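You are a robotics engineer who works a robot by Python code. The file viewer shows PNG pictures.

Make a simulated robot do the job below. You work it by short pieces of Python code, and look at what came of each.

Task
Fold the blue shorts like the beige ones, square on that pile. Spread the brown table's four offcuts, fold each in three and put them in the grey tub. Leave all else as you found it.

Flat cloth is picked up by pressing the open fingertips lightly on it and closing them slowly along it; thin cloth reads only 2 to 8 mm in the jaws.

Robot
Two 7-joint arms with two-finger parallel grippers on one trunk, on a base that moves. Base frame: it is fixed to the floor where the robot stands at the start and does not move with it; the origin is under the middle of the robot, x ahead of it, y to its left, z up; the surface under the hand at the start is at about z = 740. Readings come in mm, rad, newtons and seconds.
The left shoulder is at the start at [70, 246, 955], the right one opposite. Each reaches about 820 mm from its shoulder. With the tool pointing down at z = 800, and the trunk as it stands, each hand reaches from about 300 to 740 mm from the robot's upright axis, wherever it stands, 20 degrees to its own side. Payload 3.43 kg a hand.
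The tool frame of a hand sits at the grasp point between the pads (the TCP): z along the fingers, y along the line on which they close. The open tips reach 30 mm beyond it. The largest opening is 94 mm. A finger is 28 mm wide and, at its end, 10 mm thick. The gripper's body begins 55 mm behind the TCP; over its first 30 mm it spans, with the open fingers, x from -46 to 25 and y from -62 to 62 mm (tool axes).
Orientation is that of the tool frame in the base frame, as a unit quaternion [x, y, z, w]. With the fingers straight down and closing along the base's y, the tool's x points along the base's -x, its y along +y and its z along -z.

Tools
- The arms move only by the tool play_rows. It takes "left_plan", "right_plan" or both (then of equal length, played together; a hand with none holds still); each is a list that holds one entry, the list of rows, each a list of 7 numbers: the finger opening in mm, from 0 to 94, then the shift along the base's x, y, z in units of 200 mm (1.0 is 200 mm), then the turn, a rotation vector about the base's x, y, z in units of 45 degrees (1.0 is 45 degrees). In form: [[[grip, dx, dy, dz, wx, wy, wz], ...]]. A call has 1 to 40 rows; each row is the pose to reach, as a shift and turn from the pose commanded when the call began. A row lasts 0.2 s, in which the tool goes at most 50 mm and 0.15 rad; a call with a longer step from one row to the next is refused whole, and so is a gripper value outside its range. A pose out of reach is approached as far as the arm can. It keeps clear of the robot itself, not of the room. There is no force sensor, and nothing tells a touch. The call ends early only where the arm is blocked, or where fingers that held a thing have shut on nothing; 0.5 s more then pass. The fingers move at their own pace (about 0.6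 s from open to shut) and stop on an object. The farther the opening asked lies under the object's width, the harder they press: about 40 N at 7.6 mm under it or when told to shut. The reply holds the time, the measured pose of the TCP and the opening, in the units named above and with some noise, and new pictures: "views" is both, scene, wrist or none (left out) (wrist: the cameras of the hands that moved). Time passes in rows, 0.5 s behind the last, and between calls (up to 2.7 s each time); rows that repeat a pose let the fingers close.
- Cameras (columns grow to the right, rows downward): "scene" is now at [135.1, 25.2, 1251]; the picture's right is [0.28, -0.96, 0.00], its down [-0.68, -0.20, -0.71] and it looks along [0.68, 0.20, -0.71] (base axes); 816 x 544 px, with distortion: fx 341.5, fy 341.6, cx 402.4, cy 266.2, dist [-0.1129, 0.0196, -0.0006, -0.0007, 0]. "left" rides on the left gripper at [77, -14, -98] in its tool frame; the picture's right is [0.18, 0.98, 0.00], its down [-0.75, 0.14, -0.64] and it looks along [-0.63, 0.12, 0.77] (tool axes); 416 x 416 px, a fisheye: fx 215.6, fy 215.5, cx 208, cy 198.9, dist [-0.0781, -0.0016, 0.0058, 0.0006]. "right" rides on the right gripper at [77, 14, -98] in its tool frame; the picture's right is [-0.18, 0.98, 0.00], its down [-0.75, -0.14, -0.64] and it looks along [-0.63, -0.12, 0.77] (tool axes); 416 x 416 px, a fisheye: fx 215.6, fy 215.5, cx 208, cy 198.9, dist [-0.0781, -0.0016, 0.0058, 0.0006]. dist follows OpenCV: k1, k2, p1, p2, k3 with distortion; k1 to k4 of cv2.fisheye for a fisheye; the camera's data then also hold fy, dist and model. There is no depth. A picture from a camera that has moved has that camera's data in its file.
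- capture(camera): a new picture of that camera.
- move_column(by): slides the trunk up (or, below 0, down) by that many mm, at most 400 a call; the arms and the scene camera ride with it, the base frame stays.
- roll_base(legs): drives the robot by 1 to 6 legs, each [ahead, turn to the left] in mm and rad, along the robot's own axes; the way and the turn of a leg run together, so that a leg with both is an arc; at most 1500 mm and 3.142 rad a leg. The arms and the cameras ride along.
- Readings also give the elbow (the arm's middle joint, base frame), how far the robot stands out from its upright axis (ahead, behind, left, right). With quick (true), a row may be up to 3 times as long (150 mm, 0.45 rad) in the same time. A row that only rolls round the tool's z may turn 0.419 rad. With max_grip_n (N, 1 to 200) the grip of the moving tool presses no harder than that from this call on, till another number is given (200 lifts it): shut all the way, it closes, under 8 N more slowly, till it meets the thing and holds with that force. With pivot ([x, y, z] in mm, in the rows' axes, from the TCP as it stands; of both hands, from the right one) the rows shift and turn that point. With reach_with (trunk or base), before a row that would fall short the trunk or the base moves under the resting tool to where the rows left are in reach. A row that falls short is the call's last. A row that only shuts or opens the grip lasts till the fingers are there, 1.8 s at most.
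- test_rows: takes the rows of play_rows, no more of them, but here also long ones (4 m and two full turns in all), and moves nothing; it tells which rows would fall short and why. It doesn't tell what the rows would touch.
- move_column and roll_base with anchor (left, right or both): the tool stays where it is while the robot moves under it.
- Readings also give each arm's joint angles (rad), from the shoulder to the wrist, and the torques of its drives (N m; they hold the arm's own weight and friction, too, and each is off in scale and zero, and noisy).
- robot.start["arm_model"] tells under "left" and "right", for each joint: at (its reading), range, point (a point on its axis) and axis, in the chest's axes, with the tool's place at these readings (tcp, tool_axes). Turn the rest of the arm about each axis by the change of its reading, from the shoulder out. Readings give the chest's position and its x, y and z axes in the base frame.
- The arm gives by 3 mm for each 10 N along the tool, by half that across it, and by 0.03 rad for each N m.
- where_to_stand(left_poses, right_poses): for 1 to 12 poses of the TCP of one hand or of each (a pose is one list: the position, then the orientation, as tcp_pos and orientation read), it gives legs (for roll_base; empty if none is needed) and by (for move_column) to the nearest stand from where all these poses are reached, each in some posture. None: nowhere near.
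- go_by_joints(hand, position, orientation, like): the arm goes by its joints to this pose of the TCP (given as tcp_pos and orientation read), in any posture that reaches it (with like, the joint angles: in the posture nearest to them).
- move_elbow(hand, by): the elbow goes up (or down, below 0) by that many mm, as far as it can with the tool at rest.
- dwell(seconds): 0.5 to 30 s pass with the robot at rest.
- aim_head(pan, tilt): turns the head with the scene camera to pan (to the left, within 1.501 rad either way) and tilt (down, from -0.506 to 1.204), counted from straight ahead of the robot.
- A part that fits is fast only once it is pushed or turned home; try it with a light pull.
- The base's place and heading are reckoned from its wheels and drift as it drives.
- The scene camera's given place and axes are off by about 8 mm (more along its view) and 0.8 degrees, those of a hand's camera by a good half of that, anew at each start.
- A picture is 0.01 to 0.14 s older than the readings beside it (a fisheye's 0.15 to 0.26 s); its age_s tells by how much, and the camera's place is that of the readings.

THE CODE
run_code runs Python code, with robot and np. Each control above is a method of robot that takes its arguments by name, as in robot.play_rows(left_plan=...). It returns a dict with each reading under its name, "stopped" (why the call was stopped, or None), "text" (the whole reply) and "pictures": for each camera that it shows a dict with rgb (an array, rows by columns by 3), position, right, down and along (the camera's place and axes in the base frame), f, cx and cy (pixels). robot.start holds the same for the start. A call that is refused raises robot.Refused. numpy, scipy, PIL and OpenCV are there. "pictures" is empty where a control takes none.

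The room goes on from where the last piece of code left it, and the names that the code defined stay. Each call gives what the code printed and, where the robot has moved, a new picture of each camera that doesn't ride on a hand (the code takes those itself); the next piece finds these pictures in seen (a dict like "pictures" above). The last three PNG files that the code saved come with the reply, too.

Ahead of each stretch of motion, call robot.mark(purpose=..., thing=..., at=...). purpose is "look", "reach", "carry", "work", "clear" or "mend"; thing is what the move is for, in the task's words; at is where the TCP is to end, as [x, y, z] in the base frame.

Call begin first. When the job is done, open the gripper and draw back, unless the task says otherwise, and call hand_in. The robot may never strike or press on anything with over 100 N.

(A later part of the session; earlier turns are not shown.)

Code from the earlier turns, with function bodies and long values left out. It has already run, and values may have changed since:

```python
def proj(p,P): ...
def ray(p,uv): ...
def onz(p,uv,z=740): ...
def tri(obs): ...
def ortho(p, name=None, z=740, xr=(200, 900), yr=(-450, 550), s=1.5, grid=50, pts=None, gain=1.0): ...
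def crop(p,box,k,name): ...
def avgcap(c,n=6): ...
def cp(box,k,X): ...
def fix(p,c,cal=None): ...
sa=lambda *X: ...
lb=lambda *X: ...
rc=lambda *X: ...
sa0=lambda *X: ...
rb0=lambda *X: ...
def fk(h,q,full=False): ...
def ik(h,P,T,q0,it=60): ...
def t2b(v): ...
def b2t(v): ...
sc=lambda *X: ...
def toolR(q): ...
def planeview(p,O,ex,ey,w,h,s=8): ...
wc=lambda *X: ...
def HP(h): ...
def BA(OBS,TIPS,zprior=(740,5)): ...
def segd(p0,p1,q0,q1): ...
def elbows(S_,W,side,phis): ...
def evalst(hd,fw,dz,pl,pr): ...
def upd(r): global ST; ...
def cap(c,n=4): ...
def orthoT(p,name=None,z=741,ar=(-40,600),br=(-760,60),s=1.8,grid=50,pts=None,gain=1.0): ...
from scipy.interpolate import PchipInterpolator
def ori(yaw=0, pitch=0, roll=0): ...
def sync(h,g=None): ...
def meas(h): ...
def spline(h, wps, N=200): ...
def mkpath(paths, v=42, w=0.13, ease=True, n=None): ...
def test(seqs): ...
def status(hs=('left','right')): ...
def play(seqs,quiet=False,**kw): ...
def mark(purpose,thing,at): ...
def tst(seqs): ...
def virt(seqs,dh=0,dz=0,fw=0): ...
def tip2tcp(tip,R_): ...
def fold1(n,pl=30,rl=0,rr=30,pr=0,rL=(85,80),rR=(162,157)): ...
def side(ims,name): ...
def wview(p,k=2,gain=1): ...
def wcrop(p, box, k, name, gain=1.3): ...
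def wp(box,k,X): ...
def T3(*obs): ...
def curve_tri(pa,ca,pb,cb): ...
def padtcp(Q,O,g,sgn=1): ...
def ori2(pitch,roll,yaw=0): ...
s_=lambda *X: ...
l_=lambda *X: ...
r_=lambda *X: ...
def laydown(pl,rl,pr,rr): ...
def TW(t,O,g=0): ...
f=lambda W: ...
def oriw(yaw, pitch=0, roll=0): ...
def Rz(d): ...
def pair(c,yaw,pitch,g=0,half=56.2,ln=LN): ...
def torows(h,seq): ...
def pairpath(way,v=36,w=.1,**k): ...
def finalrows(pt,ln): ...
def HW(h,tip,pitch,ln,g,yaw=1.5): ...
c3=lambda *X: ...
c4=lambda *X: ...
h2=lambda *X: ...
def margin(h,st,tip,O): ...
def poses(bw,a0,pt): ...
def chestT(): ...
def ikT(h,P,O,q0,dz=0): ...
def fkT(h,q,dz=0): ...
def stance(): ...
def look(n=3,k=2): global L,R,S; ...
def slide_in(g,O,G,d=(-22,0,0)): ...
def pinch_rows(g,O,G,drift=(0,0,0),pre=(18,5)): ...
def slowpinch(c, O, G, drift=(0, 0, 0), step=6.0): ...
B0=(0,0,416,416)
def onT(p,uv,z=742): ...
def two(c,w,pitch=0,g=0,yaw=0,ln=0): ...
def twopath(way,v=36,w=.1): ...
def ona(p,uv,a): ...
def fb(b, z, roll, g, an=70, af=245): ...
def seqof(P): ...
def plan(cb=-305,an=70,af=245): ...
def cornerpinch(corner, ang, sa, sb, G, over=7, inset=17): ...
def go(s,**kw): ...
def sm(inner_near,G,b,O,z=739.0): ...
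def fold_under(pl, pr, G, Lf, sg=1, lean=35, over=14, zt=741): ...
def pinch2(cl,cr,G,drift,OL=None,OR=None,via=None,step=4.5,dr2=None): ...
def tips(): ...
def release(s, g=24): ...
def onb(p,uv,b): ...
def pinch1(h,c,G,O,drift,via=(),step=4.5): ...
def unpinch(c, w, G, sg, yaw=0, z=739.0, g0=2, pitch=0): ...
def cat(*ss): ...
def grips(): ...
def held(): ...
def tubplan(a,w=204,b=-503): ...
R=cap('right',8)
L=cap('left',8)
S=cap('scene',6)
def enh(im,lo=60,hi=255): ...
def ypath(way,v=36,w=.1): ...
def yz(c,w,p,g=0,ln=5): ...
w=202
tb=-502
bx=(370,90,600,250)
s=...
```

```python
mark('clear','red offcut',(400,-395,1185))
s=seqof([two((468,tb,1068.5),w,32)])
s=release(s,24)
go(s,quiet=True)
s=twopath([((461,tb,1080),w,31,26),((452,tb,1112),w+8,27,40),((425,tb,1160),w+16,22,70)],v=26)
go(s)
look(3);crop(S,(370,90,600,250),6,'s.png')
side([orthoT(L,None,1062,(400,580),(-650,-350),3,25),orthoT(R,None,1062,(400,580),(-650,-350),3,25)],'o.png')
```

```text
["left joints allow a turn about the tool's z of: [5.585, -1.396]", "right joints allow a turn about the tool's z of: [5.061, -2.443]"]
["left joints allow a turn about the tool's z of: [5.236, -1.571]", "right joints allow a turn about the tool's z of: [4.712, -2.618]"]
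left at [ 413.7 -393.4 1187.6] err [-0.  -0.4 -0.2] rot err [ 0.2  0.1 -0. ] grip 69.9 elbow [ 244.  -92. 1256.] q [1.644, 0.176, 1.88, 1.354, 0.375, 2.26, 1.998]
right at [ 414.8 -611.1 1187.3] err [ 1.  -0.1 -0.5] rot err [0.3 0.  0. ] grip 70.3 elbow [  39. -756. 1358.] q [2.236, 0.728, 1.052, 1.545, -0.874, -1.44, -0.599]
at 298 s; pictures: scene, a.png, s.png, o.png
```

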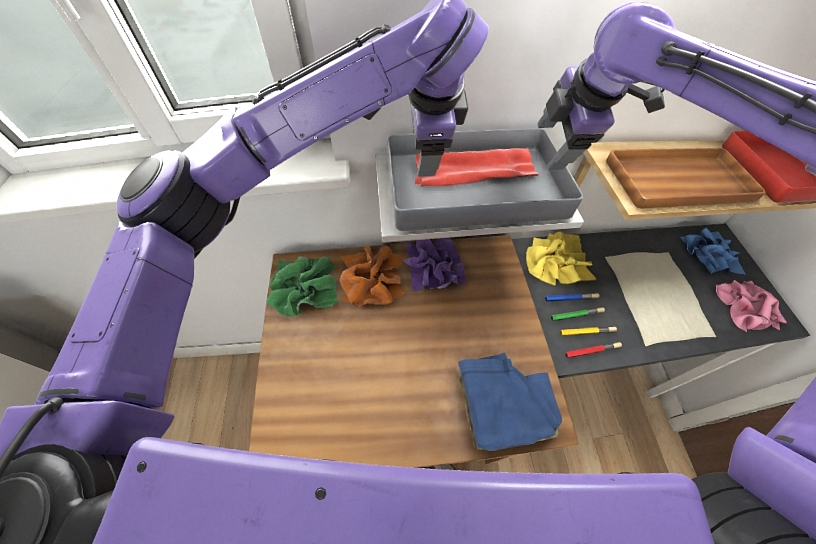

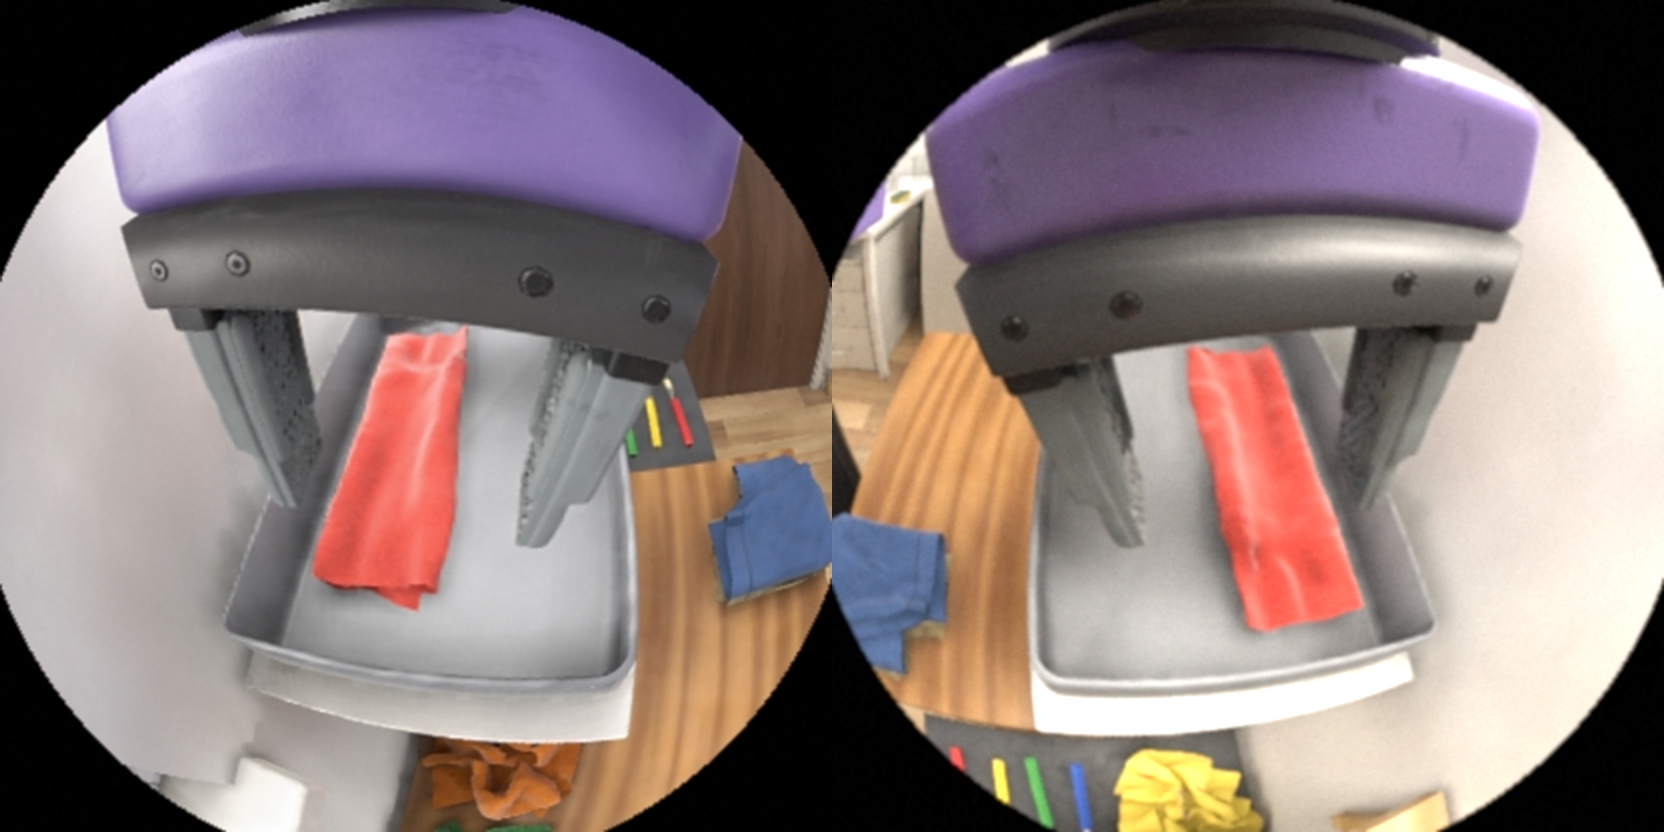

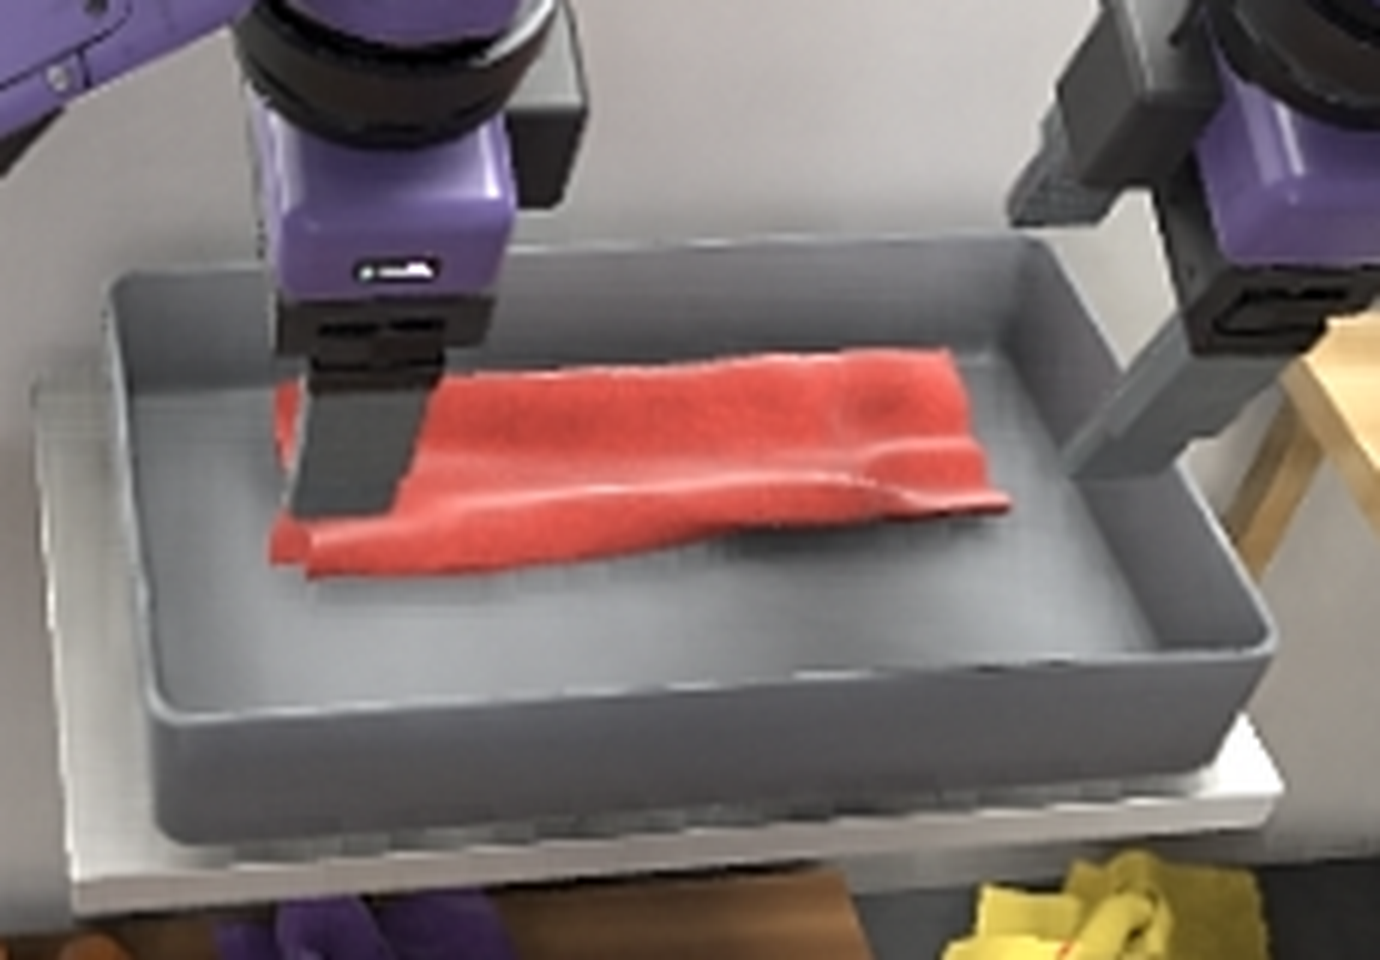

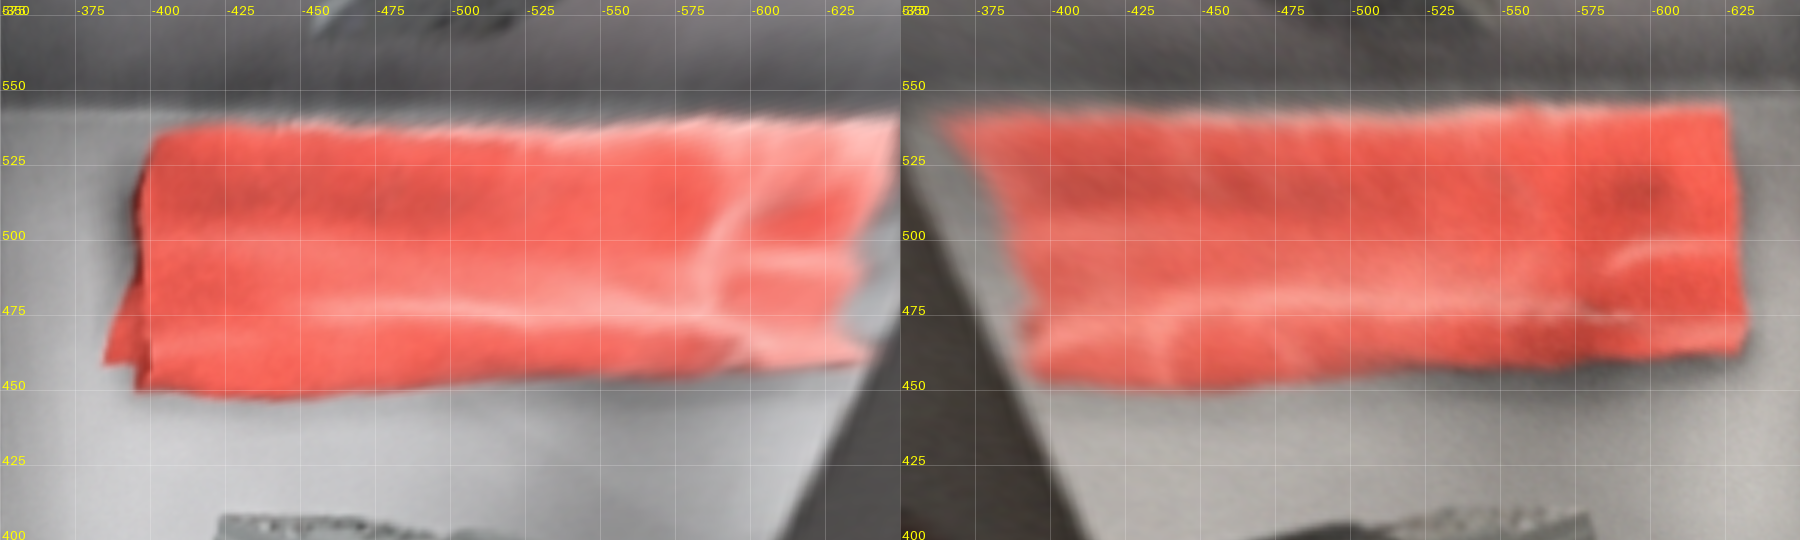

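```python
mark('reach','orange offcut',(415,-190,885))
def TP(h,a,b,z,p=0,g=0,yaw=0,roll=0): return TW(np.array([a,b,z],float),oriw((270 if h=='left' else 90)+yaw,p,roll),g)
s=mkpath({'left':[TP('left',320,-375,1168,26,70),TP('left',268,-300,1075,20,70),TP('left',300,-220,950,18,80),TP('left',425,-185,860,24,80)],
          'right':[TP('right',320,-590,1168,26,70),TP('right',262,-520,1075,20,70),TP('right',280,-430,940,22,80),TP('right',385,-370,845,30,80)]},v=44)
go(s)
look(5)
side([orthoT(L,None,745,(340,580),(-400,-160),3.6,25,gain=1.2),orthoT(R,None,745,(340,580),(-400,-160),3.6,25,gain=1.3)],'o.png')
```

```text
["left joints allow a turn about the tool's z of: [6.283, -1.222]", "right joints allow a turn about the tool's z of: [2.793, -3.491]"]
left at [ 412.2 -184.6  886.8] err [-0.6  0.4 -0.6] rot err [ 0.   0.  -0.1] grip 81.0 elbow [ 157.   98. 1095.] q [0.874, 0.833, 1.927, 1.827, 0.243, 1.576, 2.251]
right at [ 369.8 -370.1  871. ] err [-0.2 -0.1  0. ] rot err [ 0.3 -0.2 -0.1] grip 81.0 elbow [ 161. -614. 1238.] q [1.677, 0.126, 0.899, 1.604, -1.88, -0.995, 0.387]
at 302 s; pictures: scene, a.png, o.png
```

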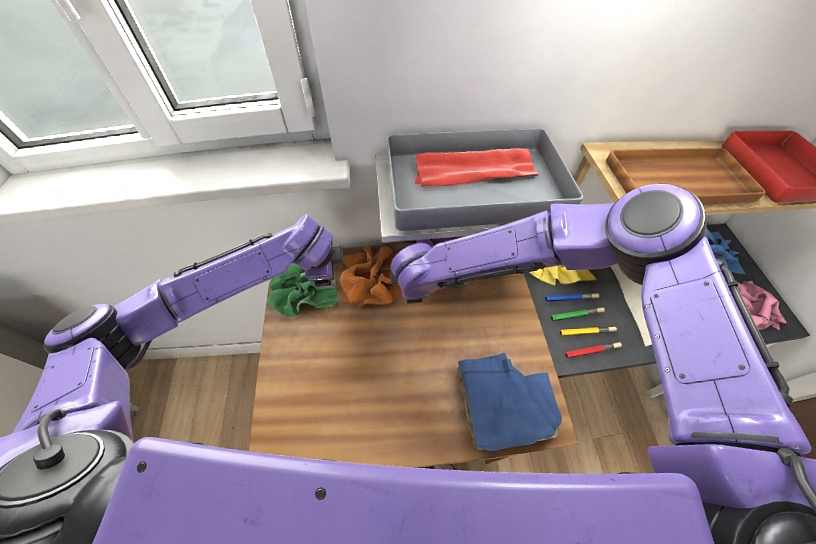

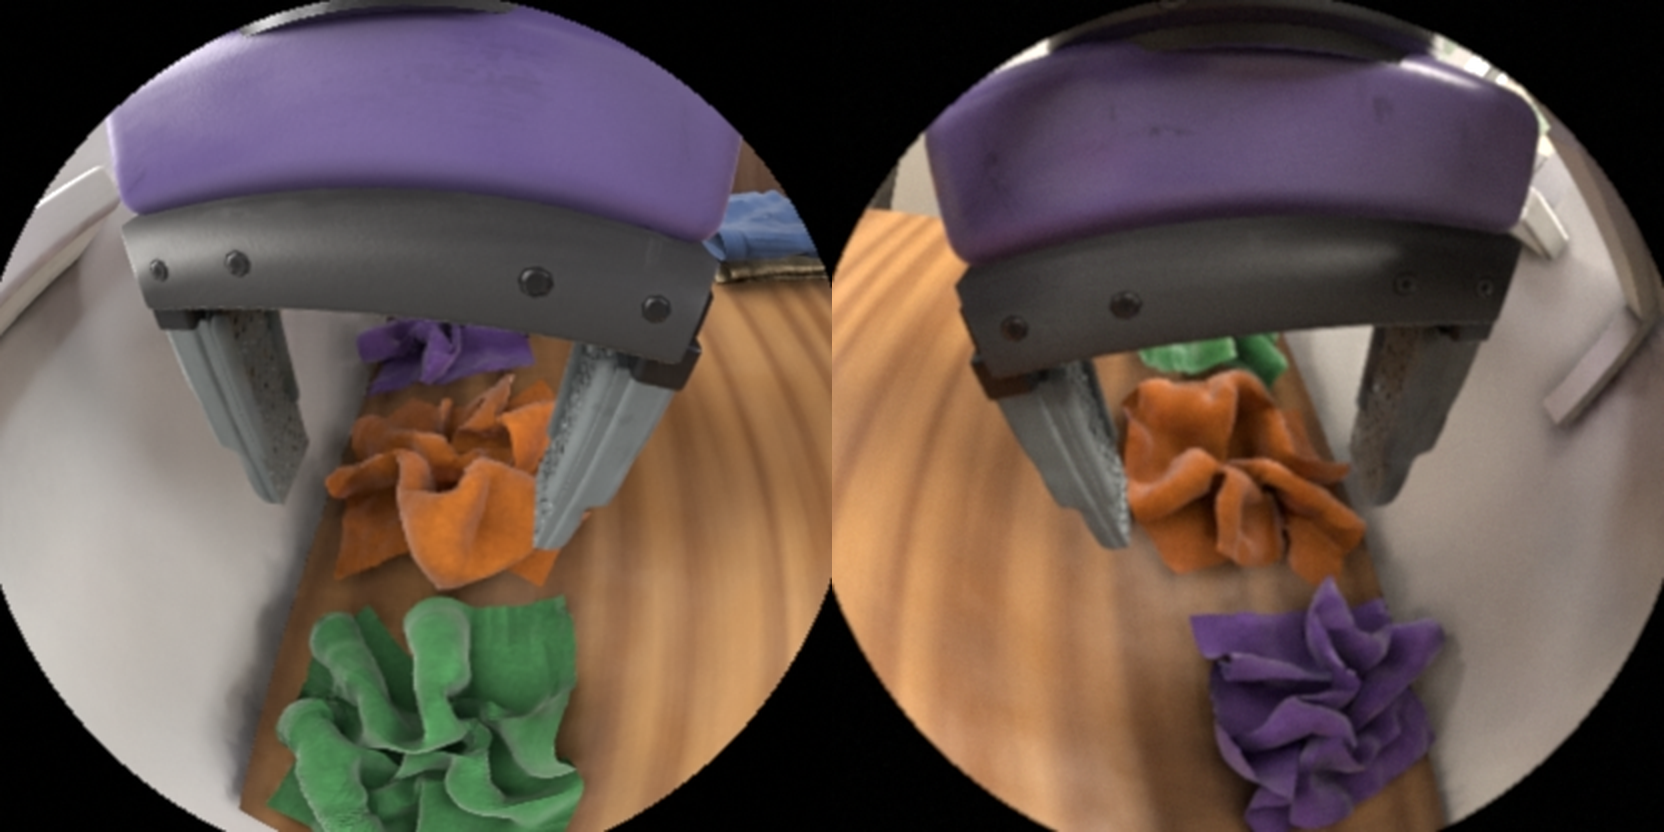

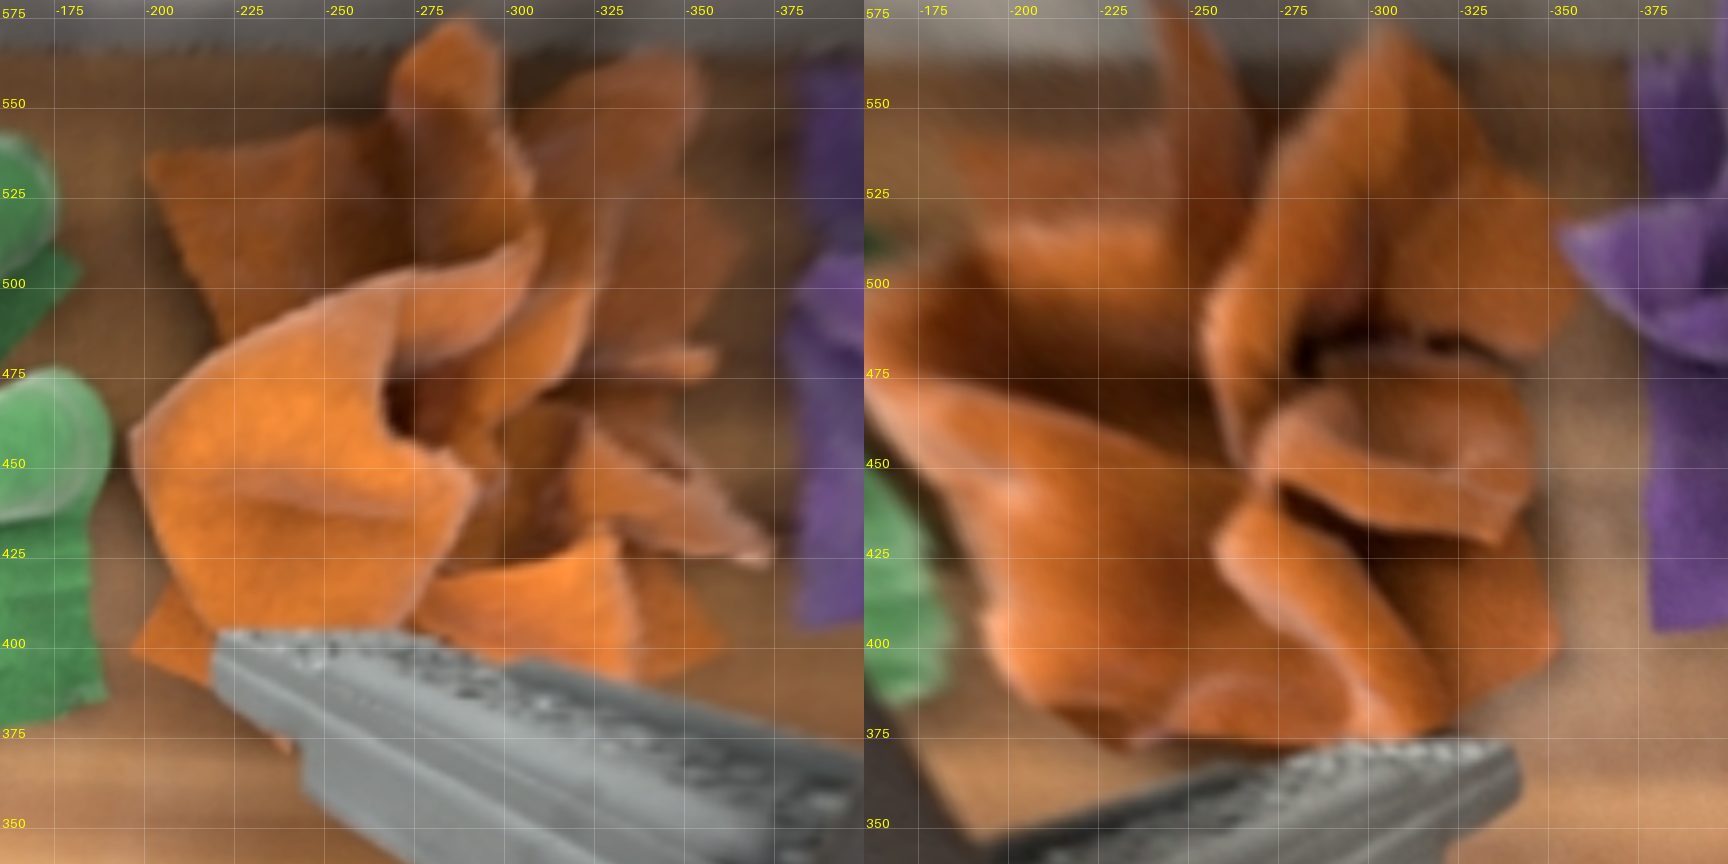

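```python
def PR(h,a,b,p=0,dz=0,yaw=0,z0=739.0):
    # shut fingertips whose lowest edge presses at (a,b)
    O=Rz(yaw)@oriw(270 if h=='left' else 90,p);k=9*min(1,abs(p)/6)*np.sign(p)
    t=np.array([a,b,z0+dz+9*abs(np.sin(np.radians(p)))])+Rz(yaw)@[k*np.cos(np.radians(p)),0,0]
    return TW(t,O,0)
mark('reach','orange offcut',(516,-221,770))
s=mkpath({'left':[TP('left',500,-208,820,27,20),PR('left',522,-221,28,30),PR('left',522,-221,28,6)],'right':[TP('right',405,-348,805,30,20),PR('right',407,-337,30,28),PR('right',407,-337,30,6)]},v=26)
s['left']+=[PR('left',522,-221,28,1.0)];s['right']+=[PR('right',407,-337,30,1.0)]
go(s)
look(3)
```

```text
["left joints allow a turn about the tool's z of: [5.934, -1.047]", "right joints allow a turn about the tool's z of: [3.491, -3.316]"]
left at [ 515.5 -221.3  771.8] err [-0.4 -0.3  1.1] rot err [-0.1  0.1  0. ] grip 0.0 elbow [ 181.  -20. 1047.] q [0.836, 0.386, 1.963, 1.035, 0.241, 1.131, 2.203]
right at [ 399.9 -337.2  772. ] err [ 0.1 -0.2  1.5] rot err [ 0.2 -0.3  0.2] grip 0.0 elbow [ 159. -551. 1151.] q [1.375, -0.093, 0.855, 1.126, -1.95, -0.85, 0.255]
at 304 s; pictures: scene, a.png
```

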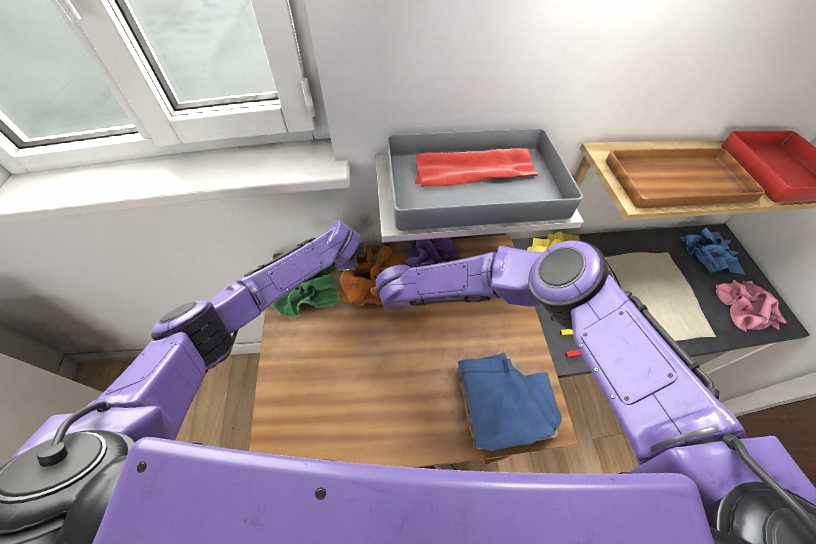

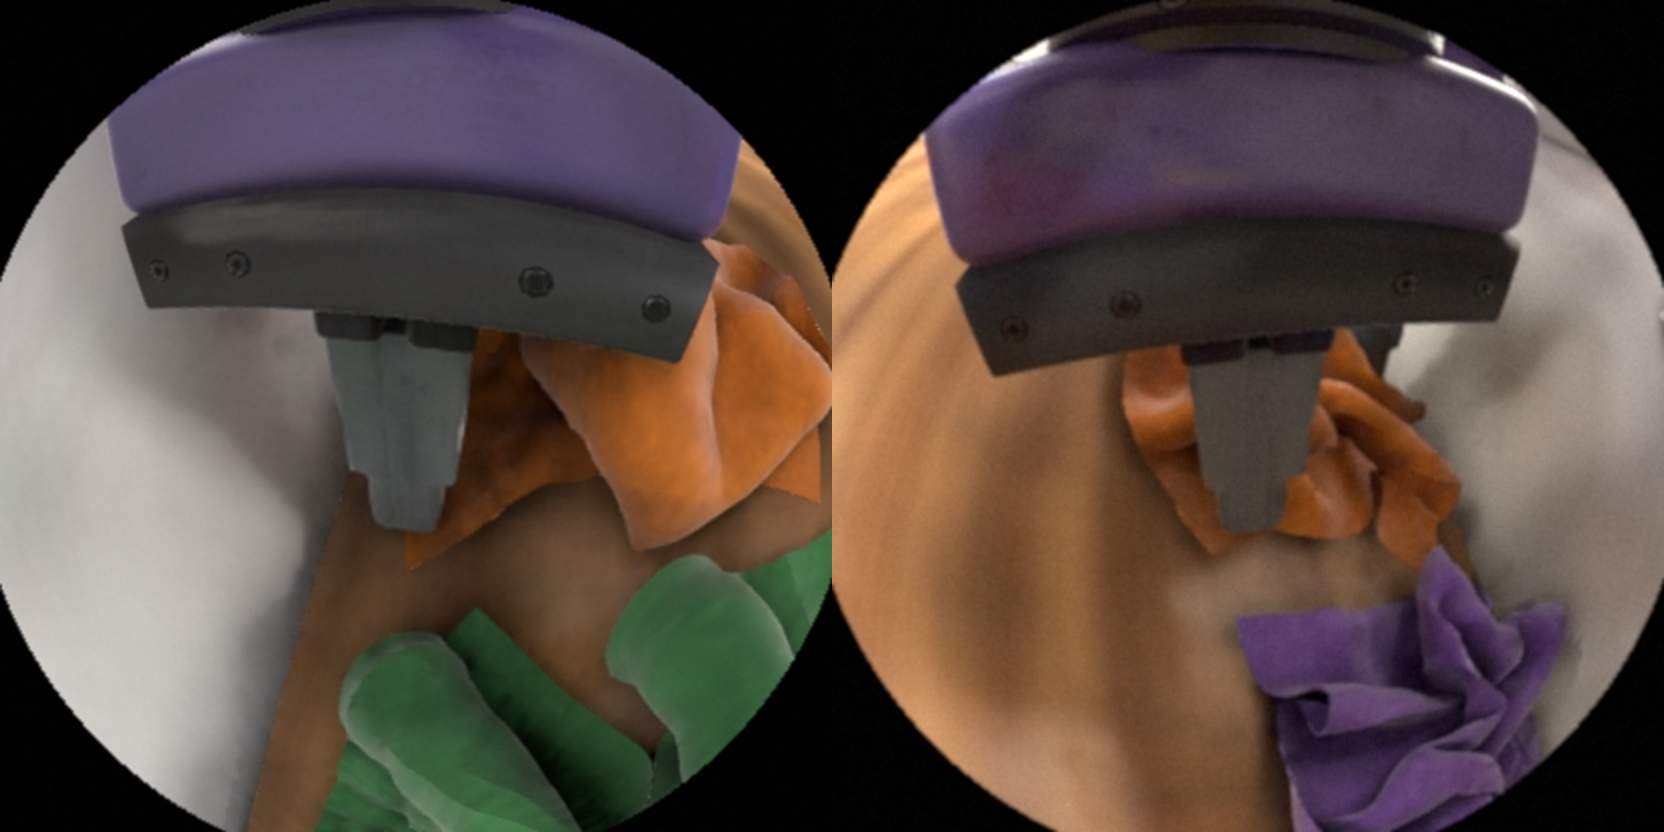

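```python
mark('work','orange offcut',(260,-352,771))
N=9
def lin(h,A,B,n,ease=True):
    A=np.array(A,float);B=np.array(B,float);wt=np.ones(n)
    if ease and n>2: wt[0]=.6;wt[-1]=.55
    f=np.cumsum(wt)/wt.sum()
    return [PR(h,*(A+(B-A)*t)) for t in f]
s={'right':[PR('right',407,-337,30,0.2)]+lin('right',(407,-337,30,.2),(262,-352,16,.2),N)}
s['left']=[PR('left',522,-221,28,.05*(i%2)) for i in range(N+1)]
go(s)
look(3);orthoT(S,'s.png',744,(150,580),(-480,-100),2.3)
```

```text
["left joints allow a turn about the tool's z of: [5.934, -1.047]", "right joints allow a turn about the tool's z of: [3.491, -3.491]"]
right at [ 263.5 -351.7  772.7] err [1.1 0.3 2.2] rot err [ 0.  -0.5 -0.1] grip 0.0 elbow [ 162. -596. 1181.] q [1.484, 0.059, 0.84, 1.618, -1.847, -1.002, 0.447]
left at [ 515.4 -221.3  771.7] err [-0.5 -0.3  1.9] rot err [-0.1 -0.1  0.1] grip 0.0 elbow [ 181.  -20. 1047.] q [0.836, 0.386, 1.963, 1.035, 0.239, 1.131, 2.204]
at 306 s; pictures: scene, a.png, s.png
```

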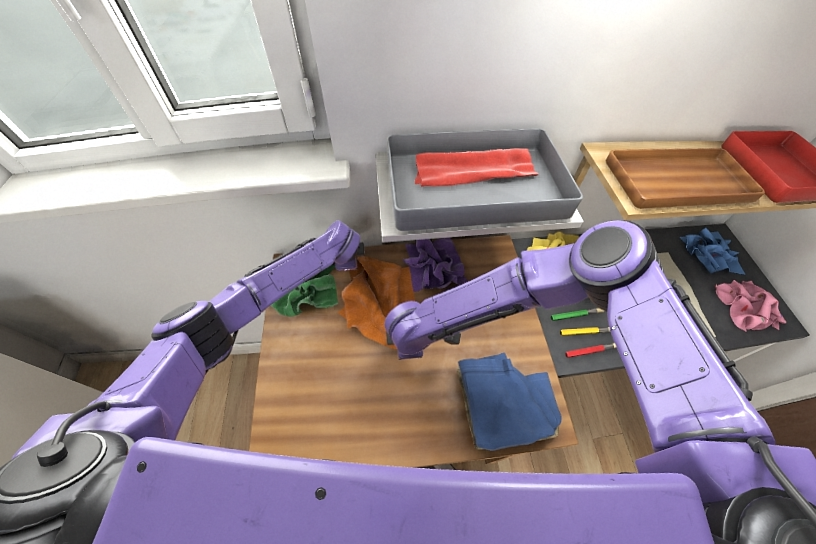

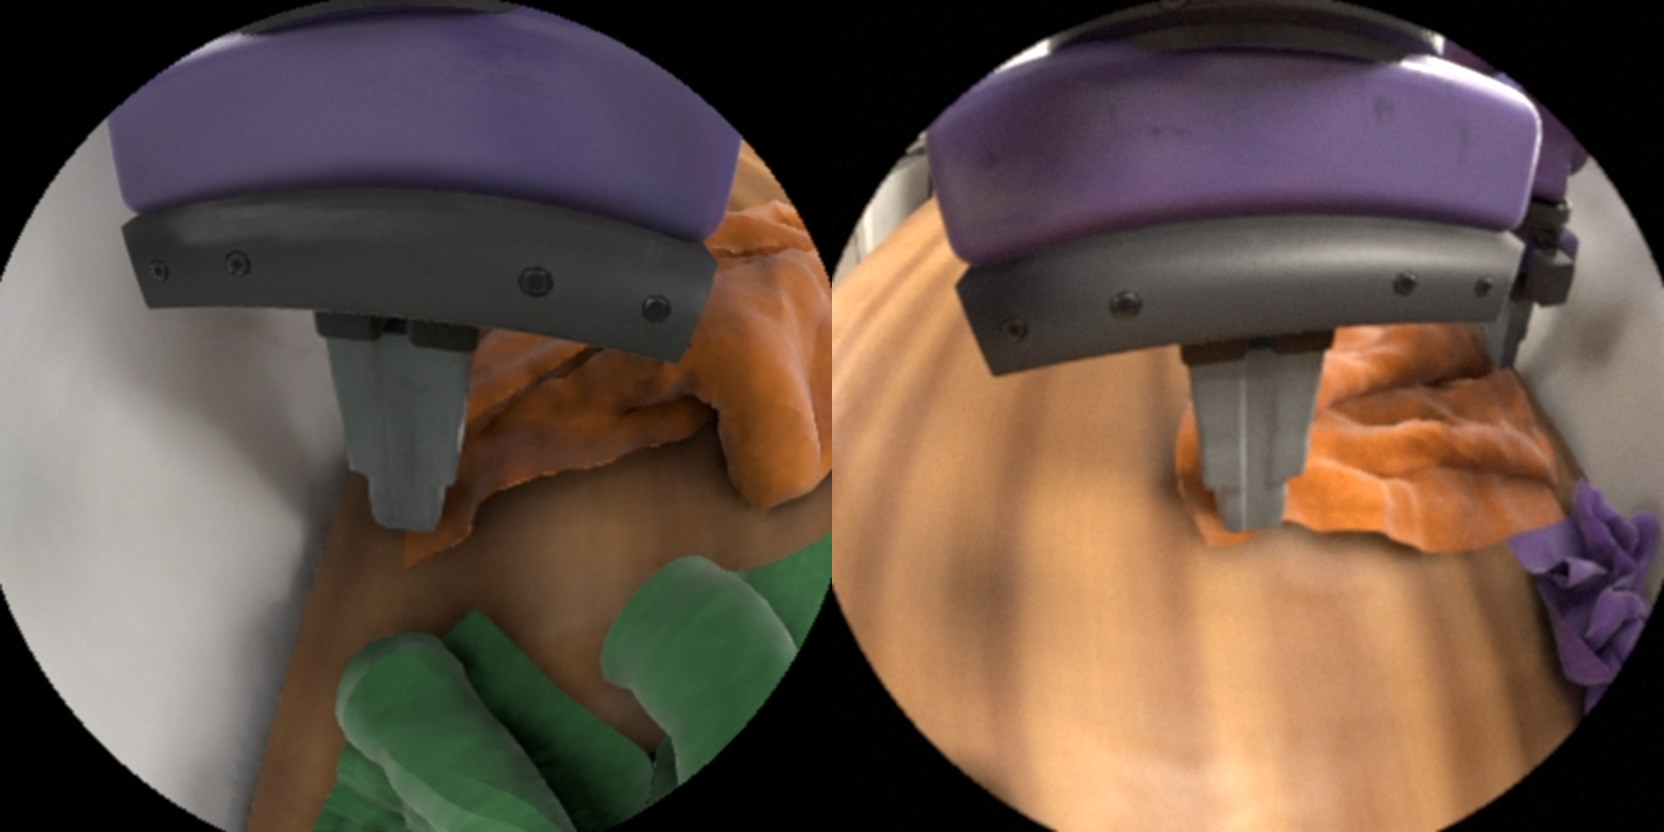

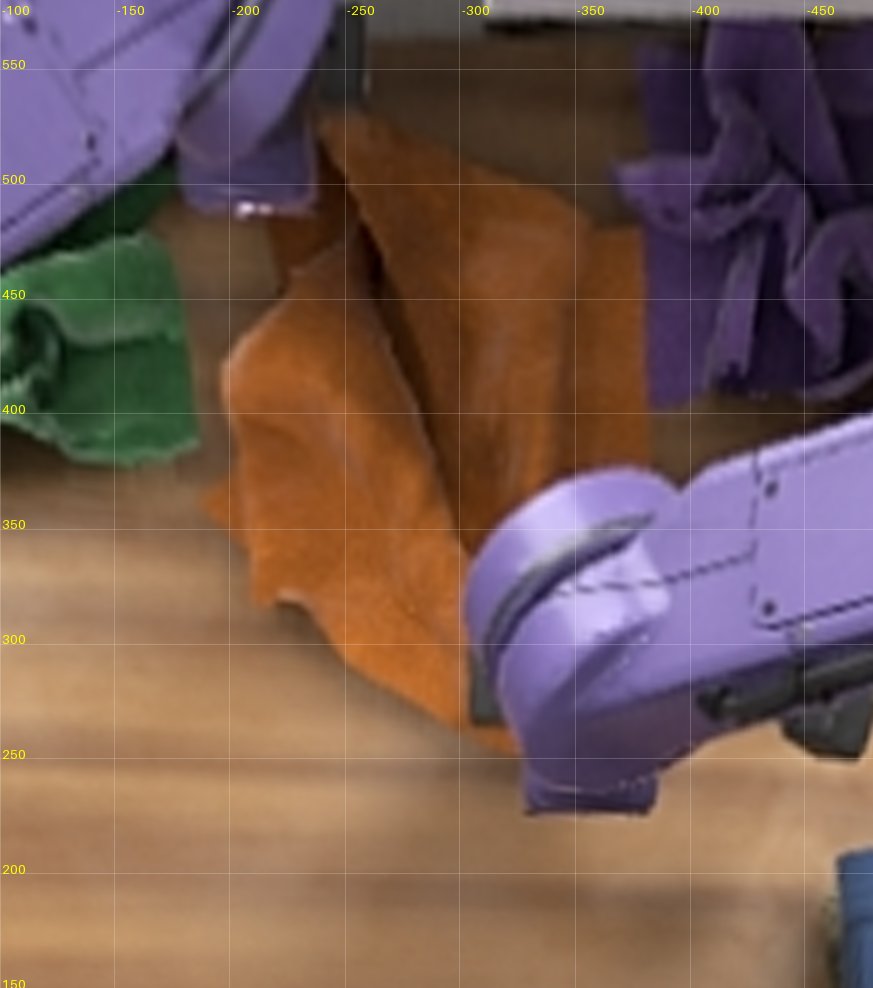

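```python
mark('work','orange offcut',(58,-340,771))
def lin2(h,pts,n):
    pts=np.array(pts,float);d=np.r_[0,np.cumsum(np.linalg.norm(np.diff(pts[:,:2],axis=0),axis=1)+1e-6)]
    wt=np.ones(n);wt[0]=.55;wt[-1]=.5;f=np.cumsum(wt)/wt.sum()
    F=PchipInterpolator(np.linspace(0,1,len(pts)),pts)
    return [PR(h,*F(t)) for t in f]
s={'left':lin2('left',[(522,-221,28,0),(424,-217,19,0),(324,-202,9,0)],10),'right':lin2('right',[(262,-352,16,.2),(160,-351,11,.2),(58,-340,6,.2)],10)}
go(s)
look(3);orthoT(S,'s.png',744,(0,420),(-480,-80),2.3)
```

```text
["left joints allow a turn about the tool's z of: [6.283, -1.222]", "right joints allow a turn about the tool's z of: [3.316, -2.618]"]
left at [ 328.7 -202.5  772. ] err [ 0.6 -0.5  2. ] rot err [ 0.1 -0.4  0.1] grip 0.0 elbow [ 137.   77. 1050.] q [0.684, 0.731, 1.878, 1.717, 0.288, 1.531, 2.281]
right at [  65.  -339.8  772.1] err [1.2 0.2 2.1] rot err [ 0.  -0.3 -0.1] grip 0.0 elbow [ 158. -586. 1159.] q [1.412, 0.024, 0.789, 2.039, -1.92, -1.227, 0.923]
at 309 s; pictures: scene, a.png, s.png
```

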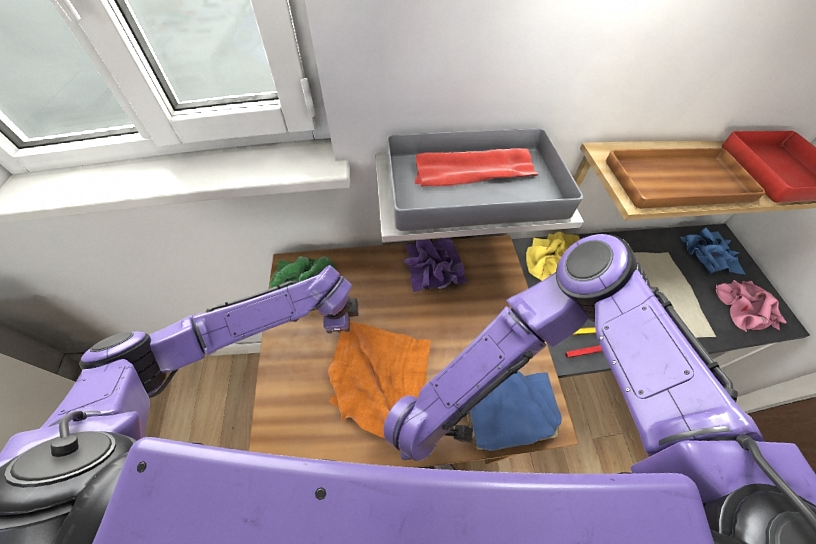

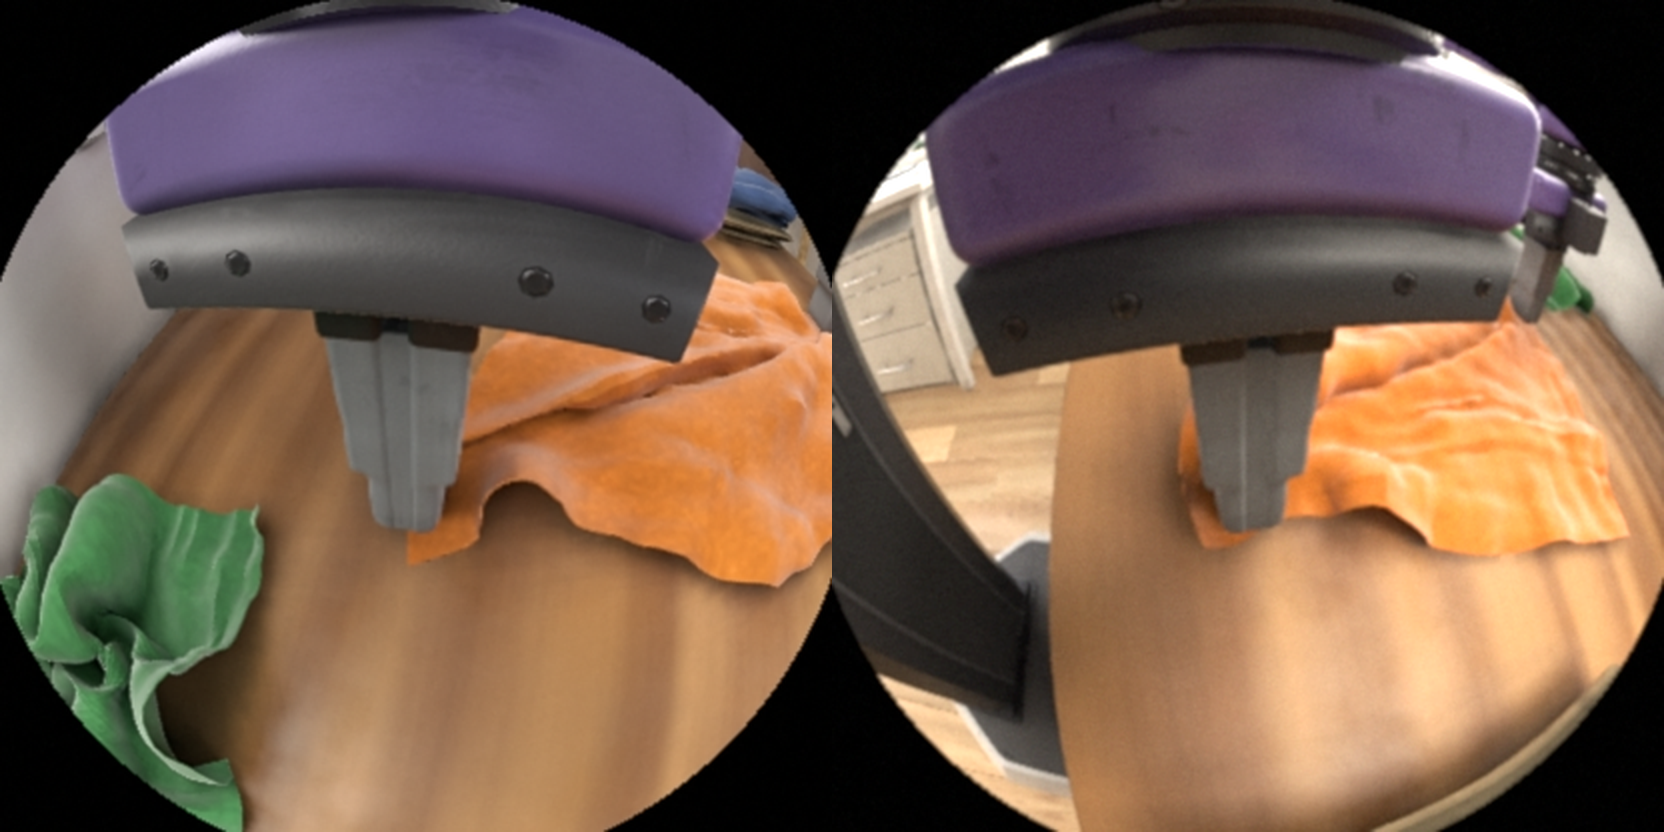

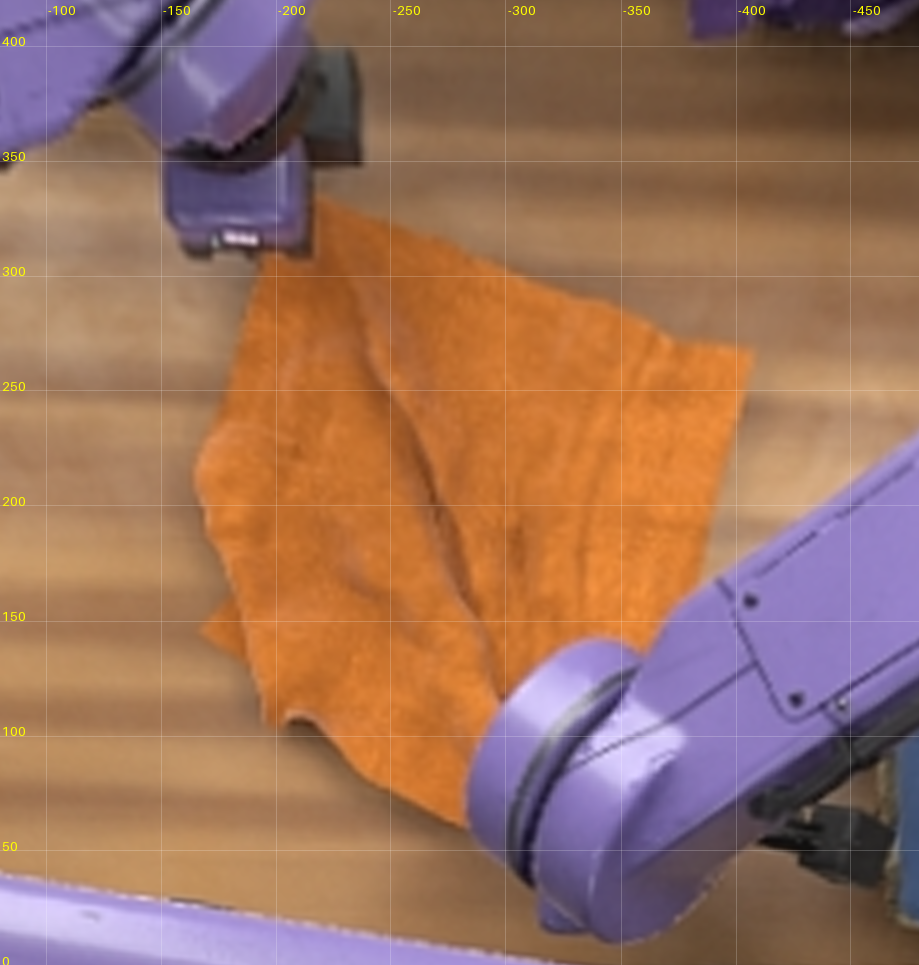

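```python
mark('reach','orange offcut',(142,-166,790))
s=mkpath({'left':[PR('left',323,-200,8,22),PR('left',240,-175,3,58,8),PR('left',152,-163,0,42,15),PR('left',142,-165,0,22,16)],
          'right':[PR('right',62,-341,5,22),PR('right',160,-365,3,62,-8),PR('right',250,-384,0,42,-15),PR('right',260,-386,0,22,-16)]},v=38)
go(s)
look(3)
side([orthoT(L,None,742,(60,240),(-280,-110),3.5,25),orthoT(R,None,742,(160,340),(-460,-290),3.5,25)],'o.png')
```

```text
["left joints allow a turn about the tool's z of: [6.283, -0.698]", "right joints allow a turn about the tool's z of: [3.316, -3.316]"]
left at [ 142.2 -164.9  790.7] err [ 0.2  0.1 -0.3] rot err [ 0.  0. -0.] grip 0.0 elbow [  70.  151. 1070.] q [0.415, 1.03, 1.848, 2.26, 0.169, 1.642, 2.758]
right at [ 260.8 -385.8  790.4] err [ 0.8  0.2 -0.6] rot err [-0.3 -0.  -0.2] grip 0.0 elbow [ 154. -632. 1182.] q [1.48, 0.195, 0.949, 1.566, -1.386, -1.098, 0.284]
at 311 s; pictures: scene, a.png, o.png
```

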